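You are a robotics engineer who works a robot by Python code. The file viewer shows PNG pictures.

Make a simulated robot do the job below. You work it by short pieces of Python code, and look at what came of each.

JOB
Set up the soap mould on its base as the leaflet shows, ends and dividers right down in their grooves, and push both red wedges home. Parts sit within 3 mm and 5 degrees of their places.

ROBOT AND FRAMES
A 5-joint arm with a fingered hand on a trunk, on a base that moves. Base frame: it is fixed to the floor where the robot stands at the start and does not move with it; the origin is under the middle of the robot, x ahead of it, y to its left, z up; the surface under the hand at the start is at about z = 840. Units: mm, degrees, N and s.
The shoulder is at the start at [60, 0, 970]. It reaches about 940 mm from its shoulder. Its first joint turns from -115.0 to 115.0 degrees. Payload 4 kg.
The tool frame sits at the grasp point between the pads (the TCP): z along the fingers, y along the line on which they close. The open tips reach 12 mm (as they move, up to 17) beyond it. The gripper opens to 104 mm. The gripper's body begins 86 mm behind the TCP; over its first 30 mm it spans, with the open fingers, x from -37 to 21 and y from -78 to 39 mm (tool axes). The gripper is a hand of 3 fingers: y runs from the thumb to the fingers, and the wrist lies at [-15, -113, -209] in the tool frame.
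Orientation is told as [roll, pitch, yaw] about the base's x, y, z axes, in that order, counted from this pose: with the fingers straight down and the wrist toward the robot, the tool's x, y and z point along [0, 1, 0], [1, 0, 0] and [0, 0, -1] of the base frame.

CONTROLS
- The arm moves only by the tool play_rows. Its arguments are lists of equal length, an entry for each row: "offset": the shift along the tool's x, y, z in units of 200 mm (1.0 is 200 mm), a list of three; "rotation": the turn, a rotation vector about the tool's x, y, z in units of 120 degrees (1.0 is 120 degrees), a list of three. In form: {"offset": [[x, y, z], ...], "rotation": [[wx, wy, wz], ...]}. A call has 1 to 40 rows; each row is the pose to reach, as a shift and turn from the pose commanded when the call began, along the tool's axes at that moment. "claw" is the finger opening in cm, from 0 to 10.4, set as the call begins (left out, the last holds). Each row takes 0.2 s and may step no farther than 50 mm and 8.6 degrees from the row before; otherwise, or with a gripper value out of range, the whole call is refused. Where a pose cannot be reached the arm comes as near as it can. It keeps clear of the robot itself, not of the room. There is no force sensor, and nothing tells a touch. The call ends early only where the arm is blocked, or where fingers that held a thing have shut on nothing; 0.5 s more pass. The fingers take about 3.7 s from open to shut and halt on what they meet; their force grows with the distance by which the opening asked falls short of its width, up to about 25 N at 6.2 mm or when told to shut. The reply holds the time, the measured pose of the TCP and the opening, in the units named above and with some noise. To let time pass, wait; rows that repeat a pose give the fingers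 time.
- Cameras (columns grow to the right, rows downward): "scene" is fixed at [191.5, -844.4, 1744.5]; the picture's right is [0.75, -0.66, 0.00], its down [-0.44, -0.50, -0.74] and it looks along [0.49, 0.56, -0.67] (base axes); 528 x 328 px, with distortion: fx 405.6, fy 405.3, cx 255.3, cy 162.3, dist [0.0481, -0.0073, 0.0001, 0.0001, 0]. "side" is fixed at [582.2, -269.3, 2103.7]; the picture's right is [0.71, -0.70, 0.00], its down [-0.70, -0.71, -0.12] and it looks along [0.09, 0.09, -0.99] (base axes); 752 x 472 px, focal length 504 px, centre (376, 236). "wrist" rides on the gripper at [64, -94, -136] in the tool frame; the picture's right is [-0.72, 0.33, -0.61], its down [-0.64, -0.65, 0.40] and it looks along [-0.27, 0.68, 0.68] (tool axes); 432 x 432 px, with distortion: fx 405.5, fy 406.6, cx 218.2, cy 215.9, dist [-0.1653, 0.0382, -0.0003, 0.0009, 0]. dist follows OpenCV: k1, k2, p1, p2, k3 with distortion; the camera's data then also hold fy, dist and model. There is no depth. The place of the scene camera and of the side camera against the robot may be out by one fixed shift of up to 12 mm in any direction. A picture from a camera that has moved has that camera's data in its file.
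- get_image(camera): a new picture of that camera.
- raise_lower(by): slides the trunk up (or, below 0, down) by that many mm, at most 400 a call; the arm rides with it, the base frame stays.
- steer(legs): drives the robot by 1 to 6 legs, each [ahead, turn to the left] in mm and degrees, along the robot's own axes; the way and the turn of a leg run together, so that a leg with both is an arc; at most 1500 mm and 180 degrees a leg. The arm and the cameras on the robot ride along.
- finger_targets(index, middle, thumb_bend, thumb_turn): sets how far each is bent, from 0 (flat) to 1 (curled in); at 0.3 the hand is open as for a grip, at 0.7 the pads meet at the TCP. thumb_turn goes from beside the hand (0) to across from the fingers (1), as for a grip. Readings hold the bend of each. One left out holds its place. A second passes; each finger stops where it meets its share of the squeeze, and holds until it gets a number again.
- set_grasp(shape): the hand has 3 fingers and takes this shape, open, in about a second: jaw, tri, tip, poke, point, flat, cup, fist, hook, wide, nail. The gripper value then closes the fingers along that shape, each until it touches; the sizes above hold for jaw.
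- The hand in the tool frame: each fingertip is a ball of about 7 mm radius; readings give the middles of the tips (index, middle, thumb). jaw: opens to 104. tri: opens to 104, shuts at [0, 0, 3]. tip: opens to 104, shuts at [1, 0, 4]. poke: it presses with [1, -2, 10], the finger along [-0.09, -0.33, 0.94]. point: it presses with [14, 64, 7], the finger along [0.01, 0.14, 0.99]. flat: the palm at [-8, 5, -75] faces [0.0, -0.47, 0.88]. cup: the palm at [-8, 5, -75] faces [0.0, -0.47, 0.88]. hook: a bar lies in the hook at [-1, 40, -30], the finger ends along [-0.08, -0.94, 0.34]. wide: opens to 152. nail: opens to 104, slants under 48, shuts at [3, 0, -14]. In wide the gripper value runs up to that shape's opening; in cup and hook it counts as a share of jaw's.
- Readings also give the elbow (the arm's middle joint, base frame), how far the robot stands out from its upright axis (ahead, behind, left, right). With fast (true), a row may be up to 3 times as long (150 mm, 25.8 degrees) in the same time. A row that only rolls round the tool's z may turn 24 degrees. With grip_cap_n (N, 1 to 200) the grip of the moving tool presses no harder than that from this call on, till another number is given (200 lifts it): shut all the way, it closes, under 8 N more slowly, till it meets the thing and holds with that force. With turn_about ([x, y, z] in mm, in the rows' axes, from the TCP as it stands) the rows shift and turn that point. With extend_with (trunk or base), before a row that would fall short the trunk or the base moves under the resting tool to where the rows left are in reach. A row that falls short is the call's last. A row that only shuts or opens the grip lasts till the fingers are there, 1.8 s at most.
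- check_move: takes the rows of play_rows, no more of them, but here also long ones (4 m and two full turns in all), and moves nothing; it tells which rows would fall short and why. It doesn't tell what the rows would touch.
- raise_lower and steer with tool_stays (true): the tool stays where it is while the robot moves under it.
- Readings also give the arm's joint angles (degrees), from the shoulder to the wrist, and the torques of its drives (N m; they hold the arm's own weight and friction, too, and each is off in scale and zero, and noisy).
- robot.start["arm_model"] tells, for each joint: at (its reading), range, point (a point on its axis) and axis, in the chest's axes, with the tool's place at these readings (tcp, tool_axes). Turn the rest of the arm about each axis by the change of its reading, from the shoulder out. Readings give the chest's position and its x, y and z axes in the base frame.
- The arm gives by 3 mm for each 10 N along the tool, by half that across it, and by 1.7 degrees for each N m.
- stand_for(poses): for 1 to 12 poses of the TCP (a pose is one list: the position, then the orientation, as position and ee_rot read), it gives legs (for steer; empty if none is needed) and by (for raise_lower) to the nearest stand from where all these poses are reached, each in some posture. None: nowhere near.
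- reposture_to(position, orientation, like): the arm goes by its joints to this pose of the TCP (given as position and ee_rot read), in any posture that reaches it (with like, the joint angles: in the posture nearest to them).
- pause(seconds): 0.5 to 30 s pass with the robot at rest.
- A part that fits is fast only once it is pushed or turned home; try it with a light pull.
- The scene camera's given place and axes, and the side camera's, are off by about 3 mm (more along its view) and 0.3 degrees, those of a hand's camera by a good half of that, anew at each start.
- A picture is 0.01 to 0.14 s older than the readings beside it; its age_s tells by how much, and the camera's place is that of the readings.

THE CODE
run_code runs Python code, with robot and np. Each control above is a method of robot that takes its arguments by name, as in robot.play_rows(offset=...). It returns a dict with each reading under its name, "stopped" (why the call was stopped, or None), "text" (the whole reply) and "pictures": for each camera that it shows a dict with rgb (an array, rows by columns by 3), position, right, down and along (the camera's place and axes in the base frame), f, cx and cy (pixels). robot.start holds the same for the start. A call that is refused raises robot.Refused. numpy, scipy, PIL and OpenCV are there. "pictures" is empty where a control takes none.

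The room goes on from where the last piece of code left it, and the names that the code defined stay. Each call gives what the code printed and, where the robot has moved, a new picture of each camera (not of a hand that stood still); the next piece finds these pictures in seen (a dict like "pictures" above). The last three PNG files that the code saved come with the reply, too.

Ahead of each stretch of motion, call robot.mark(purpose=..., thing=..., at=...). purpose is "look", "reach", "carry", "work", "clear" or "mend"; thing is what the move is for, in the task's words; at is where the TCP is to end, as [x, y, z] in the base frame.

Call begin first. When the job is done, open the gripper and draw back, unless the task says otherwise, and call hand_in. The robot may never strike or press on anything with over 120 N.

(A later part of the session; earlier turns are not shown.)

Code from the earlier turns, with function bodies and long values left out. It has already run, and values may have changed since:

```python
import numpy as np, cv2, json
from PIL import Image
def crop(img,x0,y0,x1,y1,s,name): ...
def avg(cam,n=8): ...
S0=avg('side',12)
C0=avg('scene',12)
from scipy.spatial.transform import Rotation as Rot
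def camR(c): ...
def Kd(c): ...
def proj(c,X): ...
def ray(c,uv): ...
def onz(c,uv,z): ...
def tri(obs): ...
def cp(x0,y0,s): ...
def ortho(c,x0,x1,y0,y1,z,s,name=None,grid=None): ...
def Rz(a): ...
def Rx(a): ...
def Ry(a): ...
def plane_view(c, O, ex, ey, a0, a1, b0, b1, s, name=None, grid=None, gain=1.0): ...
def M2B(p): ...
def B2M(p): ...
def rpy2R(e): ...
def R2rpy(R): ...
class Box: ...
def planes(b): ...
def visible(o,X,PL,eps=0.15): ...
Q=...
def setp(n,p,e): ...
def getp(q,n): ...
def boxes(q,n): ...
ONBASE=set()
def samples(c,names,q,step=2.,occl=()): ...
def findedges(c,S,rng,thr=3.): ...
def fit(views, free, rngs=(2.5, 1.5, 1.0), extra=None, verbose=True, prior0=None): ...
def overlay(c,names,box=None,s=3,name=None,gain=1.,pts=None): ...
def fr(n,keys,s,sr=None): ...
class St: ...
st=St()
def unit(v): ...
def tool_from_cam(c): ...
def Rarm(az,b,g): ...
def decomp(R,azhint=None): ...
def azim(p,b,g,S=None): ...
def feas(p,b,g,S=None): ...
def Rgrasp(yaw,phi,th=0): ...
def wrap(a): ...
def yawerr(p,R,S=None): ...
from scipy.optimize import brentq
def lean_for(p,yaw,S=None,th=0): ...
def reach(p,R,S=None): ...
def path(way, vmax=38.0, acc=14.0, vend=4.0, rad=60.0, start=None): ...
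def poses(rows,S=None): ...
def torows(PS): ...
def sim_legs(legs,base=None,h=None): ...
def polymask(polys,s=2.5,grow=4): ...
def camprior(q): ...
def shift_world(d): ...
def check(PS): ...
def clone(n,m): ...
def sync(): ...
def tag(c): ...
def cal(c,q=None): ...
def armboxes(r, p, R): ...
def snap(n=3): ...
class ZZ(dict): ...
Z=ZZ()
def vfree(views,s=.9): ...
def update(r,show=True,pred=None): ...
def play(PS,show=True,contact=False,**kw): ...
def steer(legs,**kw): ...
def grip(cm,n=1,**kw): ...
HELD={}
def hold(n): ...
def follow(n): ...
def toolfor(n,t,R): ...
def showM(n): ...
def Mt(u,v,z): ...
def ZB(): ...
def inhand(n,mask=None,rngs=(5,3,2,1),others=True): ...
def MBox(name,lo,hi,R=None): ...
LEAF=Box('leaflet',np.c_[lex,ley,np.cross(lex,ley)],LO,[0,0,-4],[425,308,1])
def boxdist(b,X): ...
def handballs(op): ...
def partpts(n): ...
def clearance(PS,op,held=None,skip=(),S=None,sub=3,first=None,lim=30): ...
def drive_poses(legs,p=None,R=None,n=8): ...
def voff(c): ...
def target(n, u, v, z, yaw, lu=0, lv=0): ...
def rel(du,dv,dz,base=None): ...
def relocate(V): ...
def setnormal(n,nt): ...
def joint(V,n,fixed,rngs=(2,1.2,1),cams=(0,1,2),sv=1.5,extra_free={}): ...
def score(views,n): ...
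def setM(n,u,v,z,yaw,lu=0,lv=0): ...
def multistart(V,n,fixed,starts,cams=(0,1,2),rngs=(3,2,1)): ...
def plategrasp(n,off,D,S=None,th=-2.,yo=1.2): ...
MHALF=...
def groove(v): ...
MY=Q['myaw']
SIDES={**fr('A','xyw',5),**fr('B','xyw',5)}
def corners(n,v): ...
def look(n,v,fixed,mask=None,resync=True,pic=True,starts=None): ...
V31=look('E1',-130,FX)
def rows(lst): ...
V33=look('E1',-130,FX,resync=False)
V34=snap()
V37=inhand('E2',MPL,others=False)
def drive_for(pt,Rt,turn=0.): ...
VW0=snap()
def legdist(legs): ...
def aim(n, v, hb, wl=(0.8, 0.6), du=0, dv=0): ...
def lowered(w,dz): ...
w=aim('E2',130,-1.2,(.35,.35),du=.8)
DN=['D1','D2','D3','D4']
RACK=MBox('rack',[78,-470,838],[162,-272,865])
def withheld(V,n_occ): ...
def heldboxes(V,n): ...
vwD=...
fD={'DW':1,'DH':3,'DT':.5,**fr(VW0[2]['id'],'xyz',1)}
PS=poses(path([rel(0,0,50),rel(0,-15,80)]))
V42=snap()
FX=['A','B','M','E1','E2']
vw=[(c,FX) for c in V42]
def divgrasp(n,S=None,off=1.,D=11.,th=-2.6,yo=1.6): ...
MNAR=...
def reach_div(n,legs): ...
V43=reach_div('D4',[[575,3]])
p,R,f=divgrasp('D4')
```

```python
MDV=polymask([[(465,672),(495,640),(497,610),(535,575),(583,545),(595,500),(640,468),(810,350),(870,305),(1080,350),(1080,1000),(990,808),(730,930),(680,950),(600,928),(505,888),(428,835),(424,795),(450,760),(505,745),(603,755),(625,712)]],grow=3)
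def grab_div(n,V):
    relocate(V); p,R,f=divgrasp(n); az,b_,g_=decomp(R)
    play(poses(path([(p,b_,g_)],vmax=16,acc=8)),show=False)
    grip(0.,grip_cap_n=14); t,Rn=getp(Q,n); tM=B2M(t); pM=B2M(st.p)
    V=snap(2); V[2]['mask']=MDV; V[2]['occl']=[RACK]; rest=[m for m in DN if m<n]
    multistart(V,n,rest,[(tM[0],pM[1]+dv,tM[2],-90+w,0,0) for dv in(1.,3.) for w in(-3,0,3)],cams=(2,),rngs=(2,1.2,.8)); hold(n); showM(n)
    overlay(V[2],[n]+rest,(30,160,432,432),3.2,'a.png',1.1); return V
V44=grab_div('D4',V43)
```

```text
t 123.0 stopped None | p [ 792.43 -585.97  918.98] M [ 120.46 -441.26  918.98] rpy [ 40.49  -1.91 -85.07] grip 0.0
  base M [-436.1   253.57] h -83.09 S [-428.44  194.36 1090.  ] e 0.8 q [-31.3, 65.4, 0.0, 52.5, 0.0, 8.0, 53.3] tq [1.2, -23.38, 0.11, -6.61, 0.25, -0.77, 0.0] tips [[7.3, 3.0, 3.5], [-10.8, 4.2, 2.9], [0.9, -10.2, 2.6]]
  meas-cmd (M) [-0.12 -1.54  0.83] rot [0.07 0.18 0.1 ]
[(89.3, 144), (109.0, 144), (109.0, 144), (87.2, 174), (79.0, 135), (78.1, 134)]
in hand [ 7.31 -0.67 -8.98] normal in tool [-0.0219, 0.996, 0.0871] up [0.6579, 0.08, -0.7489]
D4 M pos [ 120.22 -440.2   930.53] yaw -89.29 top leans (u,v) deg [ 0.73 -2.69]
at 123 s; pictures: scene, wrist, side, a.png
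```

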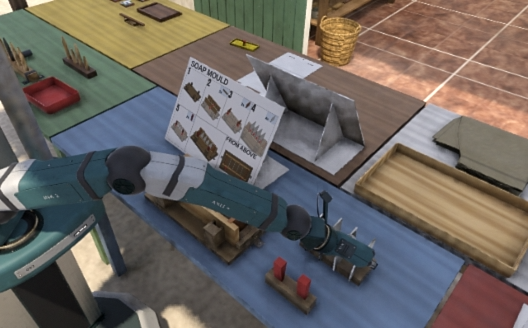

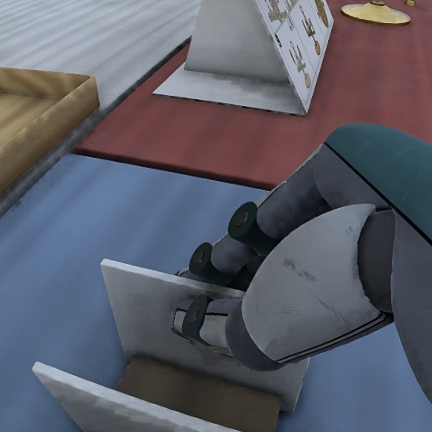

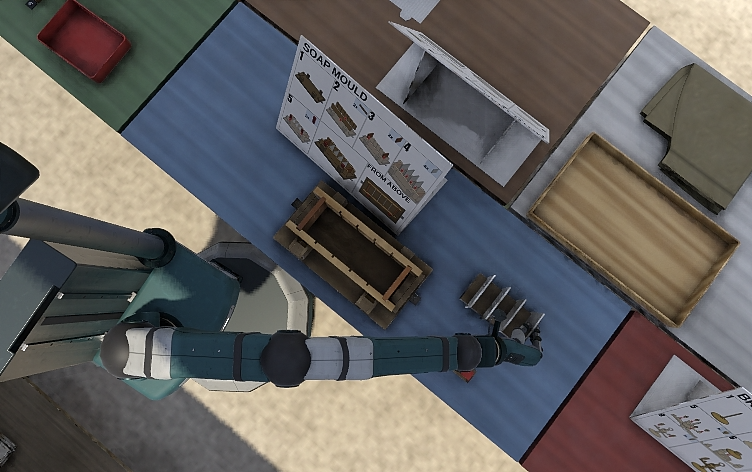

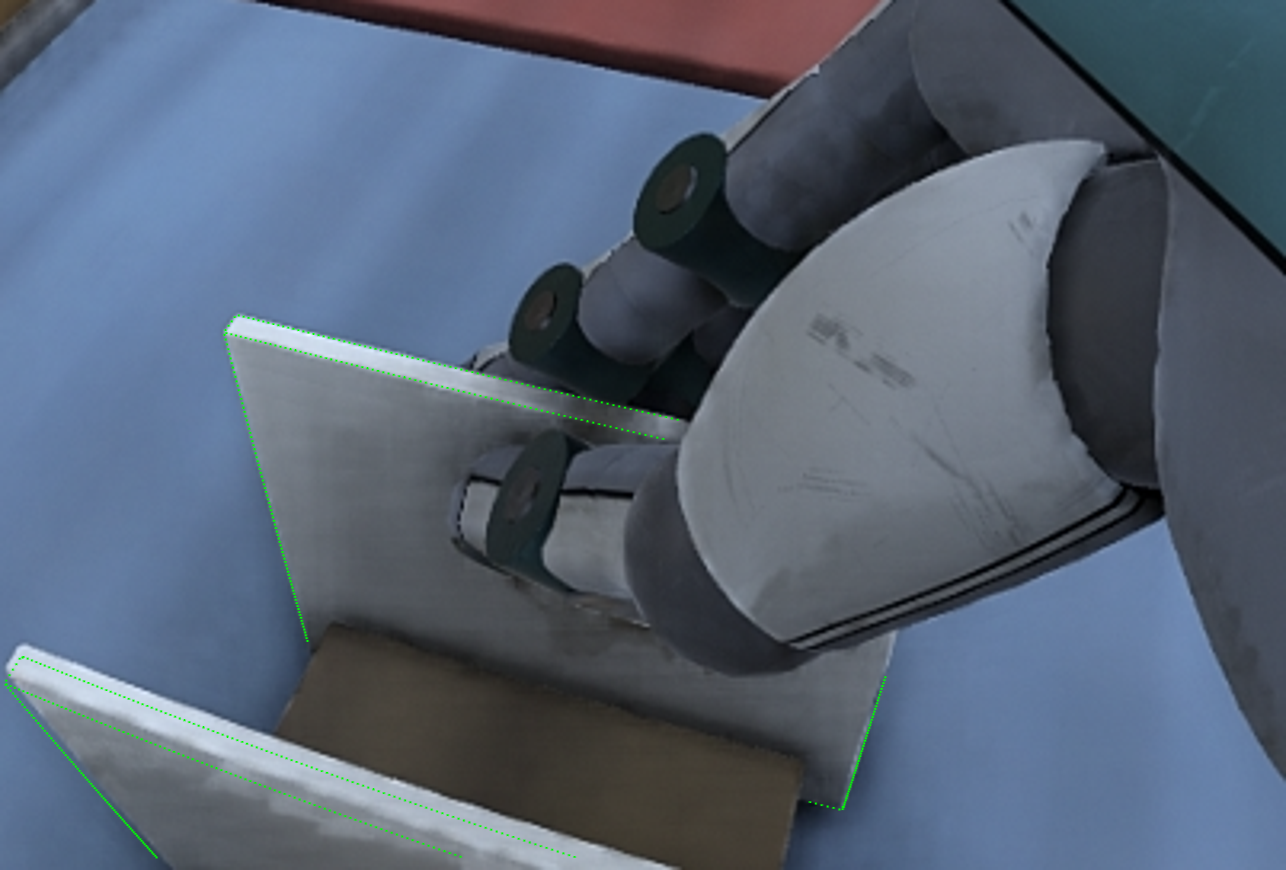

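```python
def divhand(n,fixed=()):
    V=snap(2); V[2]['mask']=MDV; vw=[(V[2],[n]+list(fixed))]; h0=HELD[n]; best=[]
    for dn in([0,0,0],[.04,0,0],[-.04,0,0],[0,0,.04],[0,0,-.04],[.04,0,-.04],[.08,0,0],[.04,0,.04]):
        HELD[n]=h0; setnormal(n,h0[1][:,0]+dn); follow(n); fit(vw,fr(n,'xyzrpw',3,3),(2.5,1.2,.8),verbose=False); s_=score(vw,n); best.append((s_,dict(Q)))
        if s_[0]>.8*s_[1]: break
    print([(float(b[0][0]),b[0][1]) for b in best]); Q.update(max(best,key=lambda b:b[0][0])[1]); hold(n); showM(n); return V
def lift_div(n,v,z=1030):
    gu,gv,gy,gs=groove(v); pt,Rt=toolfor(n,Mt(gu,gv,ZB()+Q['DH']),Rz(MY+gy)); _,b_,g_=decomp(st.cmd[1])
    d=brentq(lambda d:yawerr(pt,st.cmd[1],sim_legs([[d,0]])[2]),-700,700); pr=pt-(sim_legs([[d,0]])[2]-st.S); pr[2]=z
    robot.mark(purpose='carry',thing='divider',at=pt.tolist())
    PS=poses(path([rel(0,0,z-st.cmd[0][2]-3)+(22,),(pr,b_,g_)],vmax=26,acc=6,vend=3)); res=clearance(PS,6,n,skip=('table','rack')); assert min([x[0] for x in res.values()]+[99])>10
    play(PS); V=divhand(n); overlay(V[2],[n],(30,160,432,432),3.2,'a.png',1.1); return V
V45=lift_div('D4',78)
clone('D4','Dt'); fit([(c,['Dt']) for c in V45],{**fr('Dt','xyzrpw',5,3),'DW':.3,'DT':.3,'DH':1,**fr(V45[2]['id'],'xyz',1)},(.8,.7),prior0=Z)
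```

```text
clearance {'hand-D3': (18.5, 1), 'D4-D3': (27.9, 9)} rows 12 max reach 655
t 125.8 stopped None | p [ 728.39 -522.54 1030.32] M [  64.03 -370.97 1030.32] rpy [ 40.57  -2.09 -85.19] grip 0.0
  base M [-436.1   253.57] h -83.09 S [-427.73  194.91 1090.  ] e 2.1 q [-31.2, 39.1, 0.0, 82.4, 0.0, 4.3, 53.2] tq [0.67, -19.29, 0.1, -6.41, 0.28, -0.67, 0.03] tips [[5.9, 3.8, 4.7], [-10.6, 5.0, 4.0], [-0.5, -10.6, 2.8]]
  meas-cmd (M) [-0.2  -0.36  0.86] rot [-0.11  0.1  -0.02]
[(164.9, 188)]
in hand [ 6.05 -0.16 -9.03] normal in tool [0.0066, 0.9942, 0.1073] up [0.648, 0.0774, -0.7577]
D4 M pos [  62.77 -370.37 1041.1 ] yaw -87.42 top leans (u,v) deg [-0.1  -2.35]
Dt.x=727.13(0.51) Dt.y=-521.47(0.36) Dt.z=1040.49(1.00) Dt.r=0.30(0.20) Dt.p=2.19(0.26) Dt.w=-80.79(0.15) DW=47.37(0.21) DT=1.85(0.05) DH=83.91(0.60) v50.x=0.14(0.48) v50.y=0.73(0.40) v50.z=-0.50(0.80)
n,med|r| [(40, 0.15), (23, 0.2), (187, 0.09)]
at 126 s; pictures: scene, wrist, side, a.png
```

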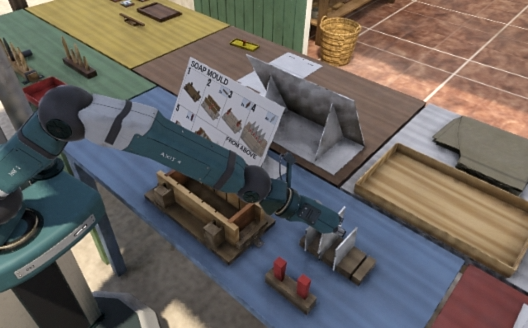

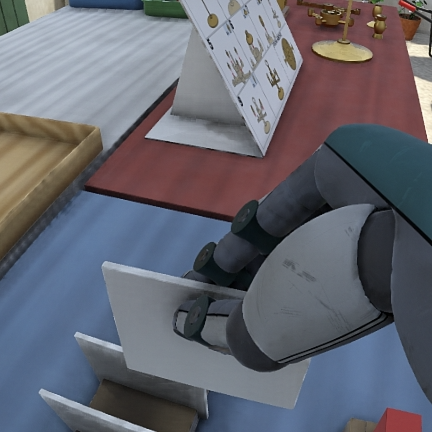

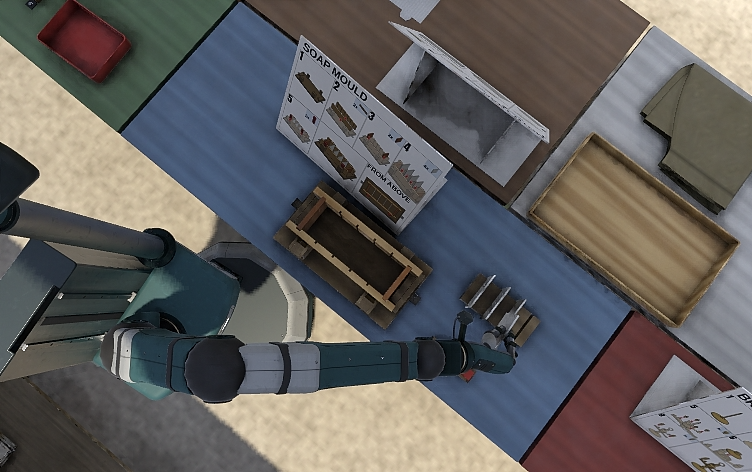

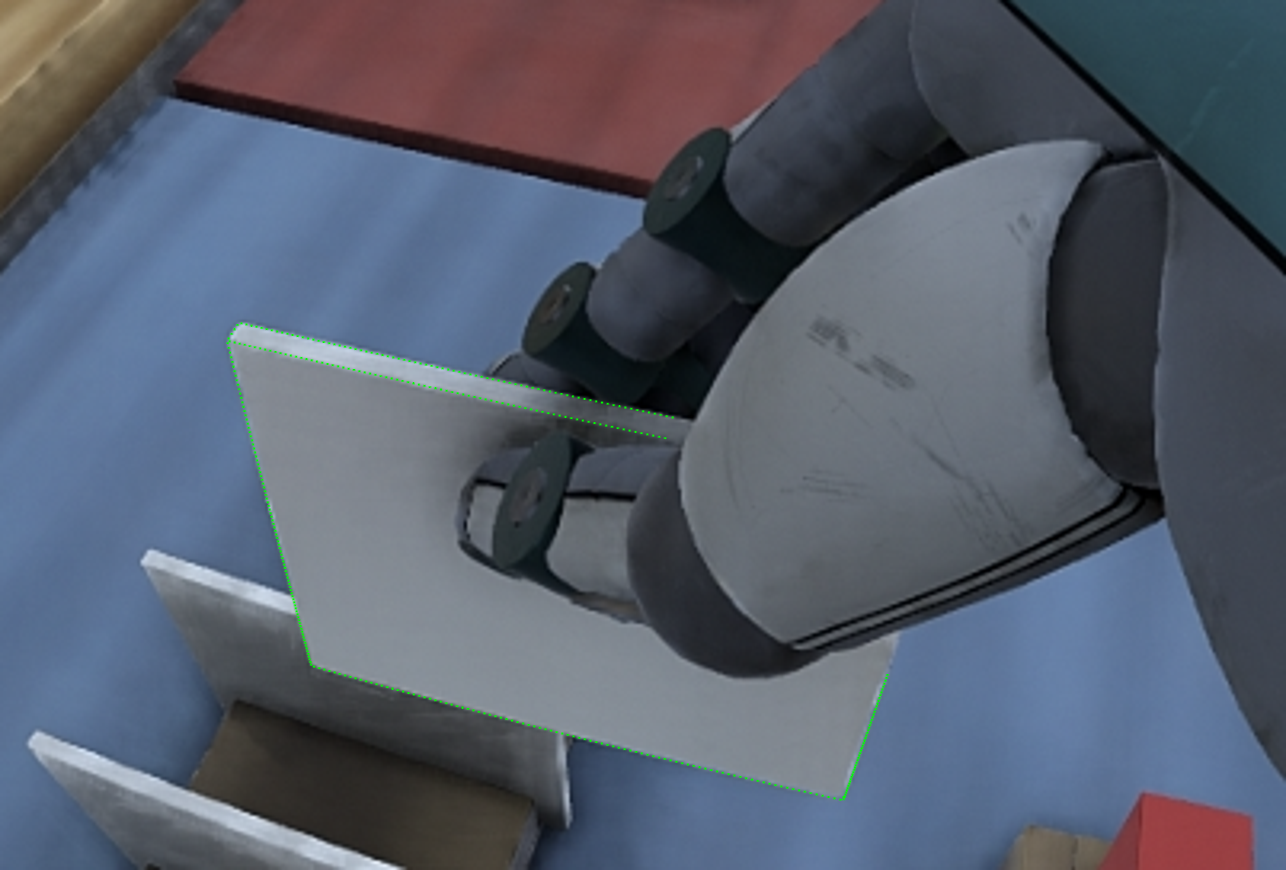

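```python
Q['DW']=47.5;Q['DH']=84.;Q['DT']=1.82
def carry_div(n,v,fixed,turn=0.):
    gu,gv,gy,gs=groove(v); legs=drive_for(*toolfor(n,Mt(gu,gv,ZB()+Q['DH']),Rz(MY+gy)),turn); legs[0][0]-=2
    PS,SS=drive_poses(legs); res=clearance(PS,6,n,S=SS,lim=50); print('leg',legdist(legs)); assert min([x[0] for x in res.values()]+[99])>12 and legdist(legs)>345
    steer(legs); V=divhand(n)
    w1,e=target(n,gu,gv,ZB()+Q['DH']+70+25,gy); print('yaw error',e)
    if abs(e)>1.8: return None
    w2=aim(n,v,70+5); PS=poses(path([(lowered(w2,20))+(15,),w2],vmax=20,acc=8)); res=clearance(PS,6,n); assert min([x[0] for x in res.values()]+[99])>3
    play(PS); return lookd(n,v,fixed)
def lookd(n,v,fixed,resync=True):
    V=divhand(n,fixed); w=V[2]
    w2=dict(w,occl=boxes(Q,n)); fit([(w2,fixed)],fr(w['id'],'xyz',1.5),(2.5,1.5,1),verbose=False,prior0=Z)
    for k,o in zip('xyz',voff(w)): Q[n+'.'+k]+=o
    joint(V,n,fixed,(.9,.8),cams=(2,)); corners(n,v)
    if resync: st.cmd=(st.p.copy(),st.R.copy()); st.var=.1
    overlay(w,[n]+fixed,(30,160,400,432),3.6,'a.png',1.3); return V
V46=carry_div('D4',78,FX)
```

```text
[[np.float64(-554.2265164165105), 0.0]] [-502.78  803.78    0.  ] -83.09064557951132 reach 647.7239759221791
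clearance {'D4-D2': (28.7, 1), 'D4-D3': (48.2, 1), 'D4-D1': (28.9, 1), 'D4-A': (31.0, 6), 'D4-B': (31.3, 5), 'D4-E1': (30.8, 4), 'D4-M': (46.1, 4), 'D4-E2': (30.7, 8)} rows 8 max reach 569
leg 361.5777304150669
t 128.9 stopped None | p [ 594.29   18.57 1029.71] M [  -7.79  181.87 1029.71] rpy [ 40.45  -2.08 -85.67] grip 0.0
  base M [-501.85  814.61] h -83.55 S [-495.18  754.94 1089.4 ] e -0.1 q [-31.2, 39.2, 0.0, 82.3, 0.0, 4.3, 53.2] tq [0.88, -19.01, 0.13, -6.55, 0.24, -0.76, 0.08] tips [[7.3, 3.3, 4.4], [-10.6, 5.0, 4.0], [-0.5, -10.6, 2.8]]
[(165.8, 186)]
in hand [ 5.96  0.32 -8.45] normal in tool [0.0202, 0.9938, 0.1097] up [0.6426, 0.0711, -0.7629]
D4 M pos [  -8.73  181.95 1040.01] yaw -87.22 top leans (u,v) deg [-0.42 -1.99]
yaw error 0.24893254389508002
aim: lean [-0.26 -0.1 ] yaw err 0.04
clearance {'D4-A': (5.3, 9), 'D4-B': (5.7, 9), 'D4-E2': (26.8, 5), 'D4-M': (23.9, 9)} rows 9 max reach 659
t 131.2 stopped None | p [ 624.6   -83.72 1004.46] M [  10.72   76.8  1004.46] rpy [ 40.49  -4.   -88.07] grip 0.0
  base M [-501.04  814.27] h -83.53 S [-495.42  753.87 1087.8 ] e -2.0 q [-27.8, 58.8, 0.0, 51.4, 0.0, 14.1, 51.7] tq [0.98, -22.99, 0.05, -6.38, 0.23, -0.81, 0.05] tips [[7.3, 3.3, 4.4], [-10.6, 5.0, 4.0], [1.1, -8.9, 1.6]]
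  meas-cmd (M) [ 1.98 -0.34 -1.1 ] rot [-0.05 -0.13  0.1 ]
[(172.1, 187)]
in hand [ 6.23  0.6  -8.76] normal in tool [0.0065, 0.993, 0.1175] up [0.6402, 0.0862, -0.7633]
D4 M pos [   9.79   77.03 1015.18] yaw -89.93 top leans (u,v) deg [-0.57 -0.9 ]
D4.x=624.52(0.21) D4.y=-82.41(0.19) D4.z=1014.36(0.23) D4.r=0.57(0.16) D4.p=0.90(0.09) D4.w=-83.41(0.13) v52.x=0.88(0.05) v52.y=1.19(0.10) v52.z=-0.82(0.13)
n,med|r| [(597, 0.14)]
in hand [ 6.23  0.6  -8.76] normal in tool [0.0065, 0.993, 0.1175] up [0.6402, 0.0862, -0.7633]
D4 M pos [  10.79   78.11 1014.36] yaw -89.93 top leans (u,v) deg [-0.57 -0.9 ]
   far bottom  edge gap -0.36  dv 1.67  above floor 74.5
   near bottom edge gap 4.70  dv 1.97  above floor 73.5
   far top     edge gap 0.48  dv 0.36  above floor 158.5
   near top    edge gap 3.87  dv 0.65  above floor 157.5
at 131 s; pictures: scene, wrist, side, a.png
```

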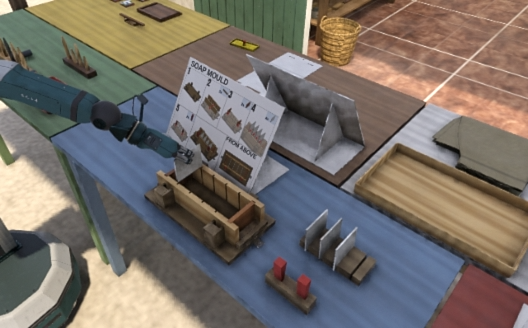

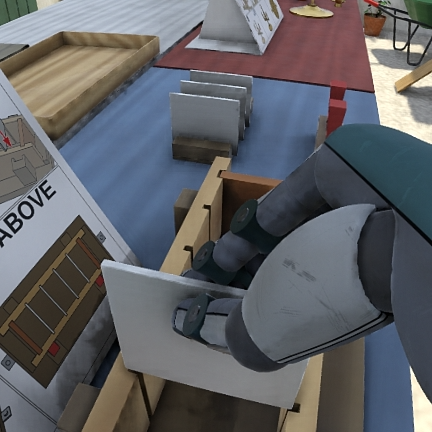

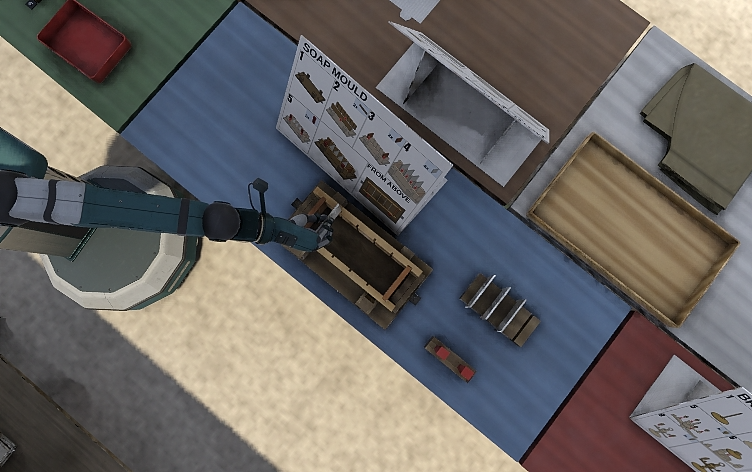

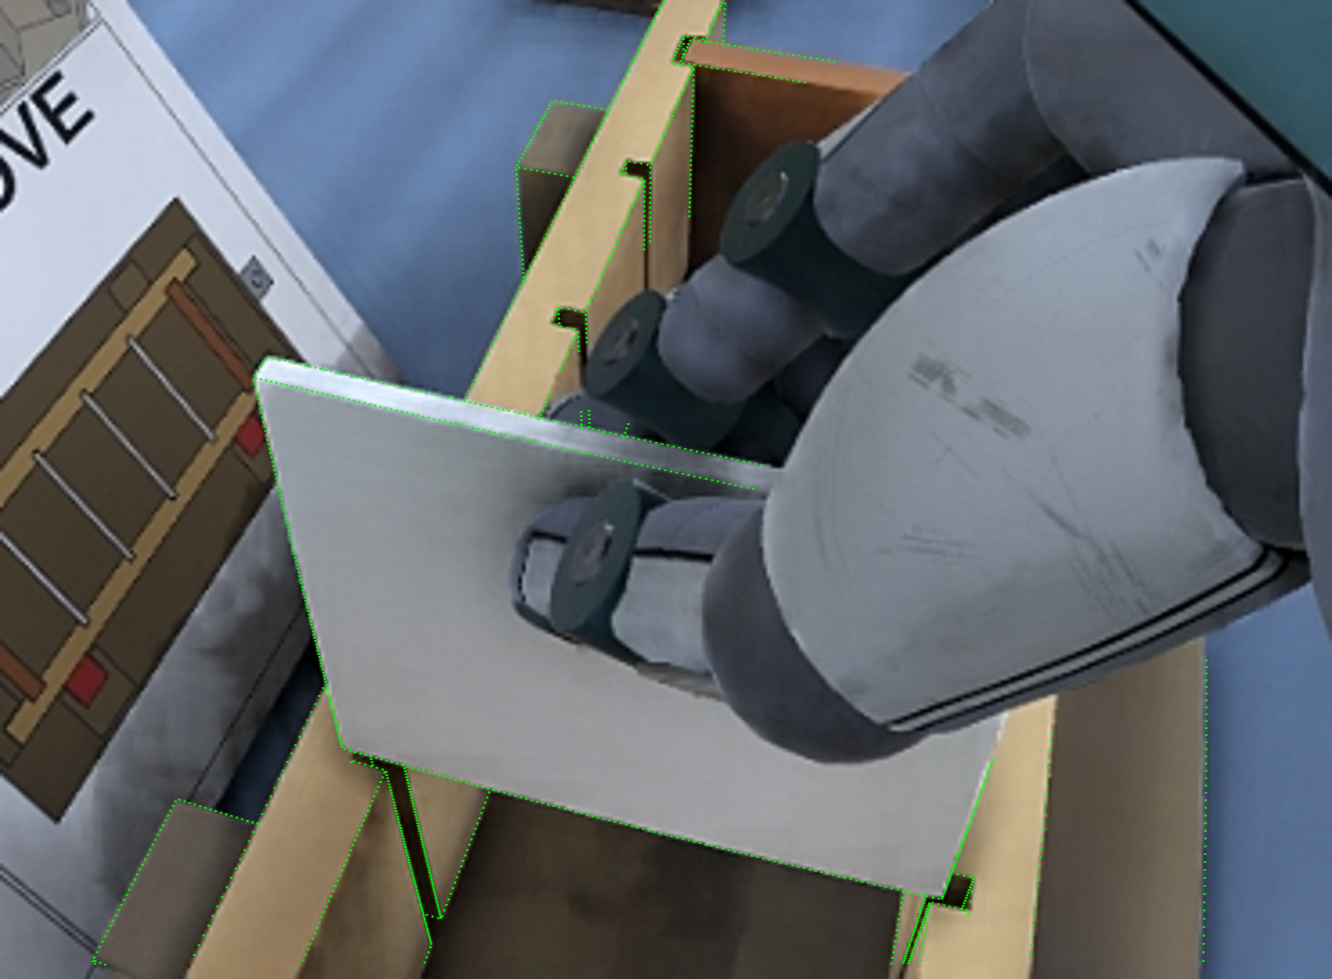

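```python
def bottomerr(n,v):
    t,R=getp(Q,n); gu,gv,gy,gs=groove(v); c=B2M(t-R[:,2]*Q['DH']); return c[0]-gu,c[1]-gv,c[2]-ZB(),wrap(Q[n+'.w']-MY-gy)
eu,ev,hb,ew=bottomerr('D4',78)
play(rows([rel(-eu*.6,-ev*.6,-.5),rel(-eu,-ev,71.7-hb)]),show=False)
V47=lookd('D4',78,FX); print(bottomerr('D4',78))
```

```text
[(172.6, 187)]
in hand [ 6.29  0.62 -8.74] normal in tool [0.0055, 0.9929, 0.1191] up [0.6415, 0.0879, -0.7621]
D4 M pos [   6.77   75.02 1014.41] yaw -90.20 top leans (u,v) deg [-0.45 -0.84]
D4.x=620.68(0.21) D4.y=-84.18(0.19) D4.z=1013.17(0.23) D4.r=0.44(0.16) D4.p=0.84(0.08) D4.w=-83.68(0.13) v53.x=-0.21(0.06) v53.y=1.75(0.10) v53.z=-1.24(0.13)
n,med|r| [(619, 0.13)]
in hand [ 6.29  0.62 -8.74] normal in tool [0.0055, 0.9929, 0.1191] up [0.6415, 0.0879, -0.7621]
D4 M pos [   6.77   76.78 1013.17] yaw -90.20 top leans (u,v) deg [-0.45 -0.84]
   far bottom  edge gap 3.84  dv 0.06  above floor 73.2
   near bottom edge gap 0.50  dv 0.80  above floor 72.4
   far top     edge gap 4.50  dv -1.17  above floor 157.2
   near top    edge gap -0.16  dv -0.43  above floor 156.4
(np.float64(-1.6726527136067908), np.float64(0.42191827501851265), np.float64(72.8141430436408), np.float64(-0.43819801932789915))
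at 133 s; pictures: scene, wrist, side, a.png
```

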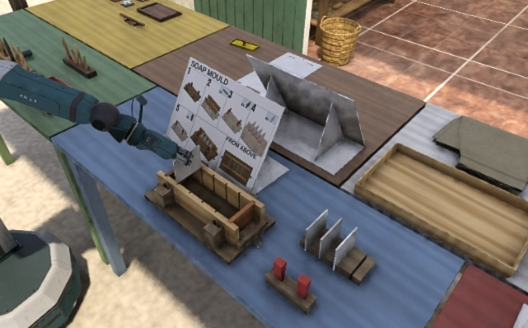

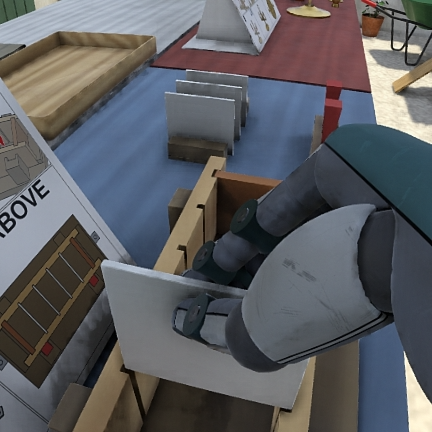

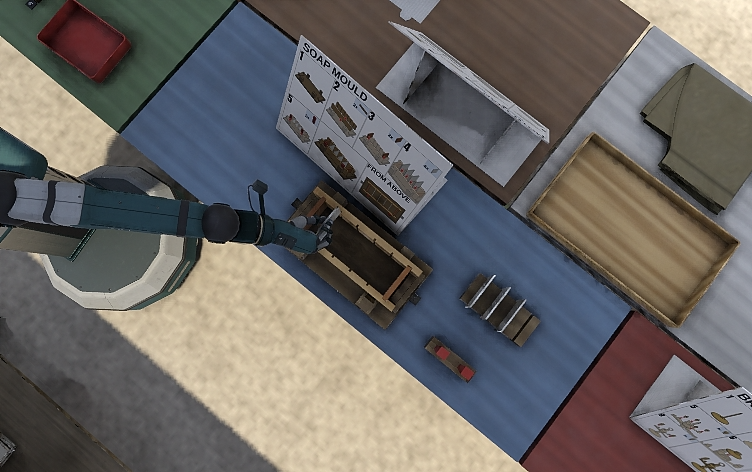

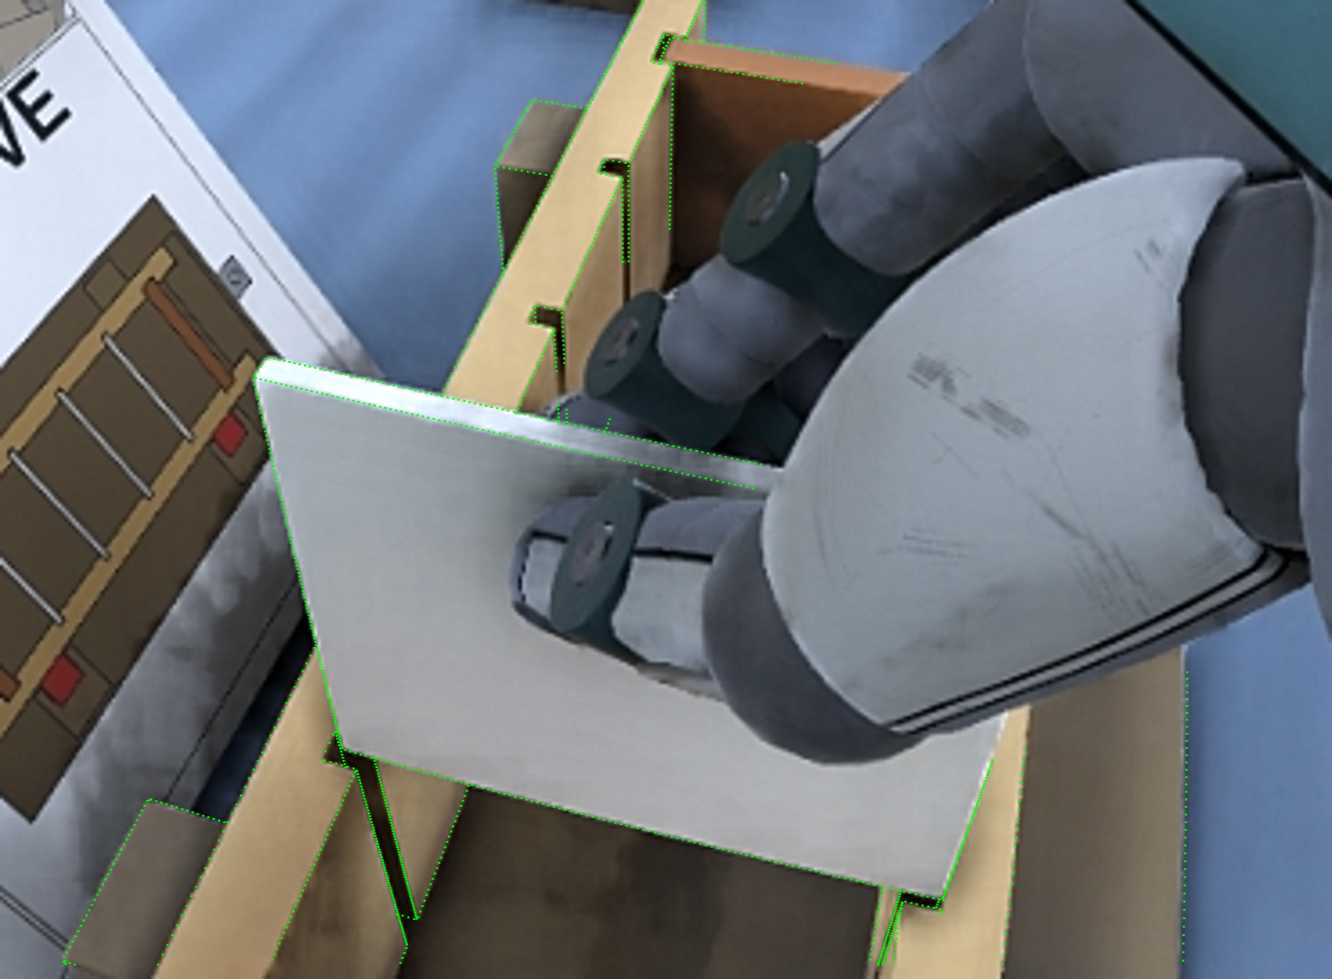

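```python
play(rows([rel(1.1,-.45,-.5),rel(1.1,-.45,-2),rel(1.1,-.45,-4.5),rel(1.1,-.45,-7.5)]),show=False,contact=True)
V48=lookd('D4',78,FX); print(bottomerr('D4',78))
```

```text
[(167.7, 188)]
in hand [ 6.31  0.64 -8.64] normal in tool [0.0087, 0.993, 0.118] up [0.6424, 0.0849, -0.7616]
D4 M pos [   8.85   74.79 1007.24] yaw -89.93 top leans (u,v) deg [-0.25 -0.75]
D4.x=622.85(0.22) D4.y=-83.93(0.19) D4.z=1006.66(0.23) D4.r=0.25(0.16) D4.p=0.76(0.09) D4.w=-83.41(0.14) v54.x=-0.12(0.05) v54.y=2.00(0.10) v54.z=-0.58(0.12)
n,med|r| [(637, 0.15)]
in hand [ 6.3   0.64 -8.64] normal in tool [0.0088, 0.993, 0.1182] up [0.6425, 0.085, -0.7616]
D4 M pos [   8.96   76.79 1006.66] yaw -89.92 top leans (u,v) deg [-0.25 -0.76]
   far bottom  edge gap 1.94  dv 0.16  above floor 66.5
   near bottom edge gap 2.40  dv 0.45  above floor 66.1
   far top     edge gap 2.31  dv -0.95  above floor 150.5
   near top    edge gap 2.03  dv -0.67  above floor 150.1
(np.float64(0.22927041695472639), np.float64(0.30627900901735927), np.float64(66.30650412077114), np.float64(-0.16661984583384992))
at 134 s; pictures: scene, wrist, side, a.png
```

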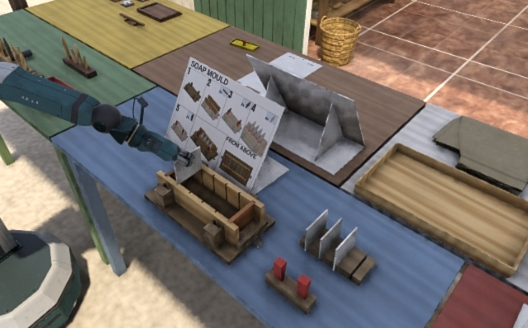

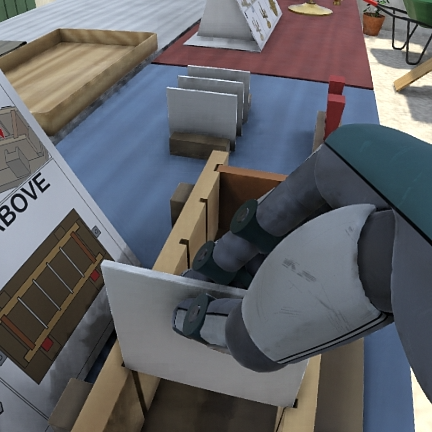

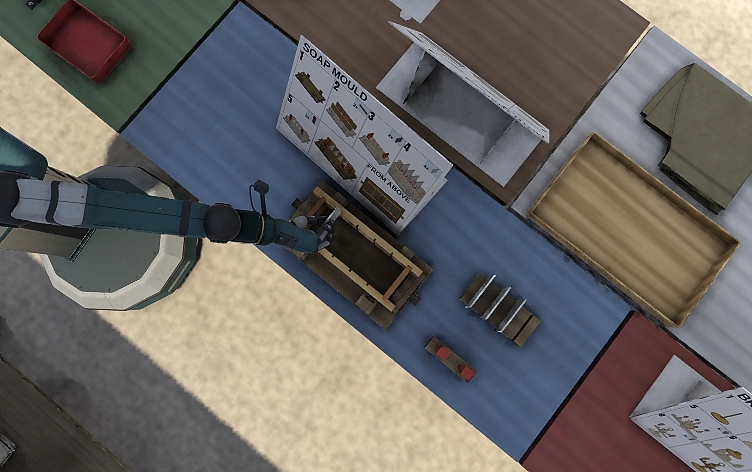

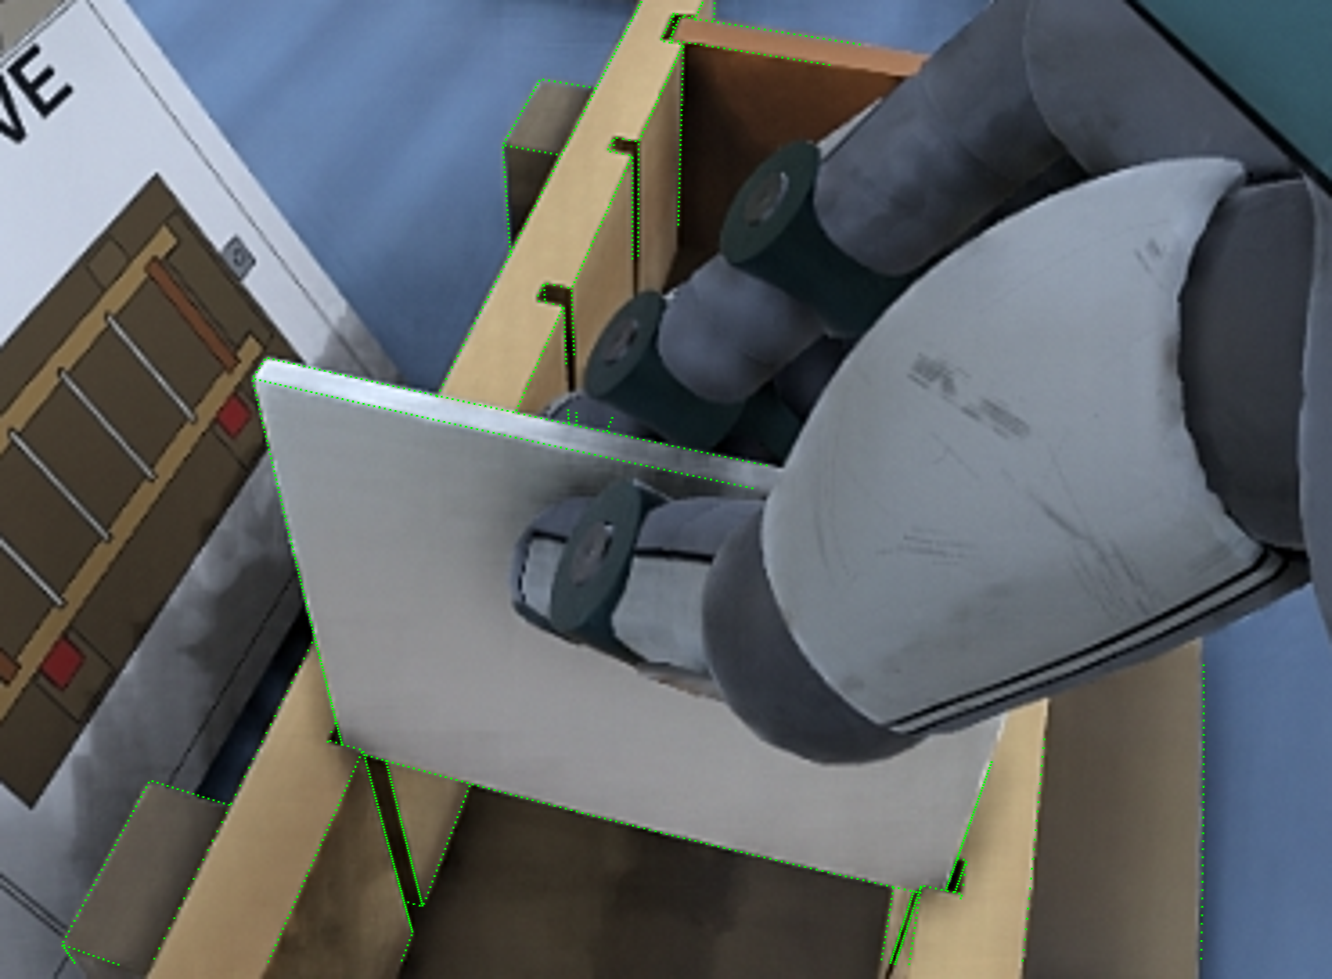

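```python
def seat_div(n,v,fixed):
    eu,ev,hb,ew=bottomerr(n,v); gu,gv,gy,gs=groove(v); tM=B2M(getp(Q,n)[0]); h0=HELD[n]
    PS=poses(path([rel(.8-(eu+tM[0]-gu)/2,-(ev+2*(tM[1]-gv))/3,-hb-1.8)],vmax=12,acc=5,vend=2)); clearance(PS,6,skip=(n,)); play(PS,contact=True)
    V=snap(2); w=V[2]; w['mask']=MDV; follow(n); fit([(dict(w,occl=boxes(Q,n)),fixed)],fr(w['id'],'xyz',1.5),(2.5,1.5,1),verbose=False,prior0=Z)
    for k,o in zip('xyz',voff(w)): Q[n+'.'+k]+=o
    fit([(c,[n]+fixed) for c in V],fr(n,'xyzrpw',1,1),(1.5,1,.8),verbose=False); corners(n,v); overlay(w,[n]+fixed,(30,160,400,432),3.6,'a.png',1.3); sc_=score([(w,[n]+fixed)],n); print(sc_)
    return bottomerr(n,v)[2]<2 and sc_[0]>.5*sc_[1]
def leave_div(n,v,fixed):
    robot.mark(purpose='clear',thing='divider',at=rel(0,0,55)[0].tolist()); grip(2.4,show=False)
    PS=poses(path([rel(0,0,55)],vmax=24,acc=10)); clearance(PS,24); play(PS,show=False)
    V=snap(); V[2]['mask']=MNAR; vw=[(c,fixed+[n]) for c in V]; fit(vw,vfree(vw,1.5),(2,1),verbose=False,prior0=Z)
    fit(vw,{**SIDES,**fr(n,'xyzrpw',2,.7),**vfree(vw,1.5)},(1.2,.9,.8),verbose=False,prior0=Z)
    for m in('A','B',n): showM(m)
    corners(n,v); relocate(V); overlay(V[2],[n]+fixed,(30,160,400,432),3.6,'b.png',1.3); return V
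if seat_div('D4',78,FX): V49=leave_div('D4',78,FX); FX=FX+['D4']
```

```text
clearance {'hand-A': (13.9, 8), 'hand-E2': (16.9, 8), 'hand-B': (29.1, 8)} rows 8 max reach 657
t 135.6 stopped None | p [623.22 -85.66 928.84] M [  9.13  75.03 928.84] rpy [ 40.54  -4.17 -88.17] grip 0.0
  base M [-501.08  814.32] h -83.52 S [-495.55  753.86 1087.9 ] e -2.1 q [-27.7, 64.8, 0.0, 52.5, 0.0, 6.9, 51.6] tq [0.63, -21.65, 0.02, -5.62, 0.26, -0.45, 0.03] tips [[7.3, 3.3, 4.4], [-10.6, 5.0, 4.0], [1.1, -8.9, 1.6]]
  meas-cmd (M) [-1.36 -2.01  0.97] rot [-0.09 -0.19 -0.11]
   far bottom  edge gap 1.83  dv 0.58  above floor 0.3
   near bottom edge gap 2.50  dv 0.52  above floor -0.3
   far top     edge gap 2.36  dv -0.00  above floor 84.3
   near top    edge gap 1.98  dv -0.07  above floor 83.7
(np.float64(82.2), 120)
clearance {'hand-A': (15.6, 1), 'hand-E2': (11.8, 1), 'hand-D4': (9.6, 1)} rows 5 max reach 657
A M pos [-42.61  -0.63 925.93] yaw -0.08 top leans (u,v) deg [0. 0.]
B M pos [ 60.28  -0.25 926.49] yaw 179.91 top leans (u,v) deg [0. 0.]
D4 M pos [  8.24  79.17 941.3 ] yaw -89.76 top leans (u,v) deg [0.03 0.21]
   far bottom  edge gap 2.87  dv 1.33  above floor 0.9
   near bottom edge gap 1.37  dv 1.29  above floor 1.0
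   far top     edge gap 2.83  dv 1.64  above floor 84.9
   near top    edge gap 1.41  dv 1.59  above floor 85.0
at 138 s; pictures: scene, wrist, side, a.png, b.png
```

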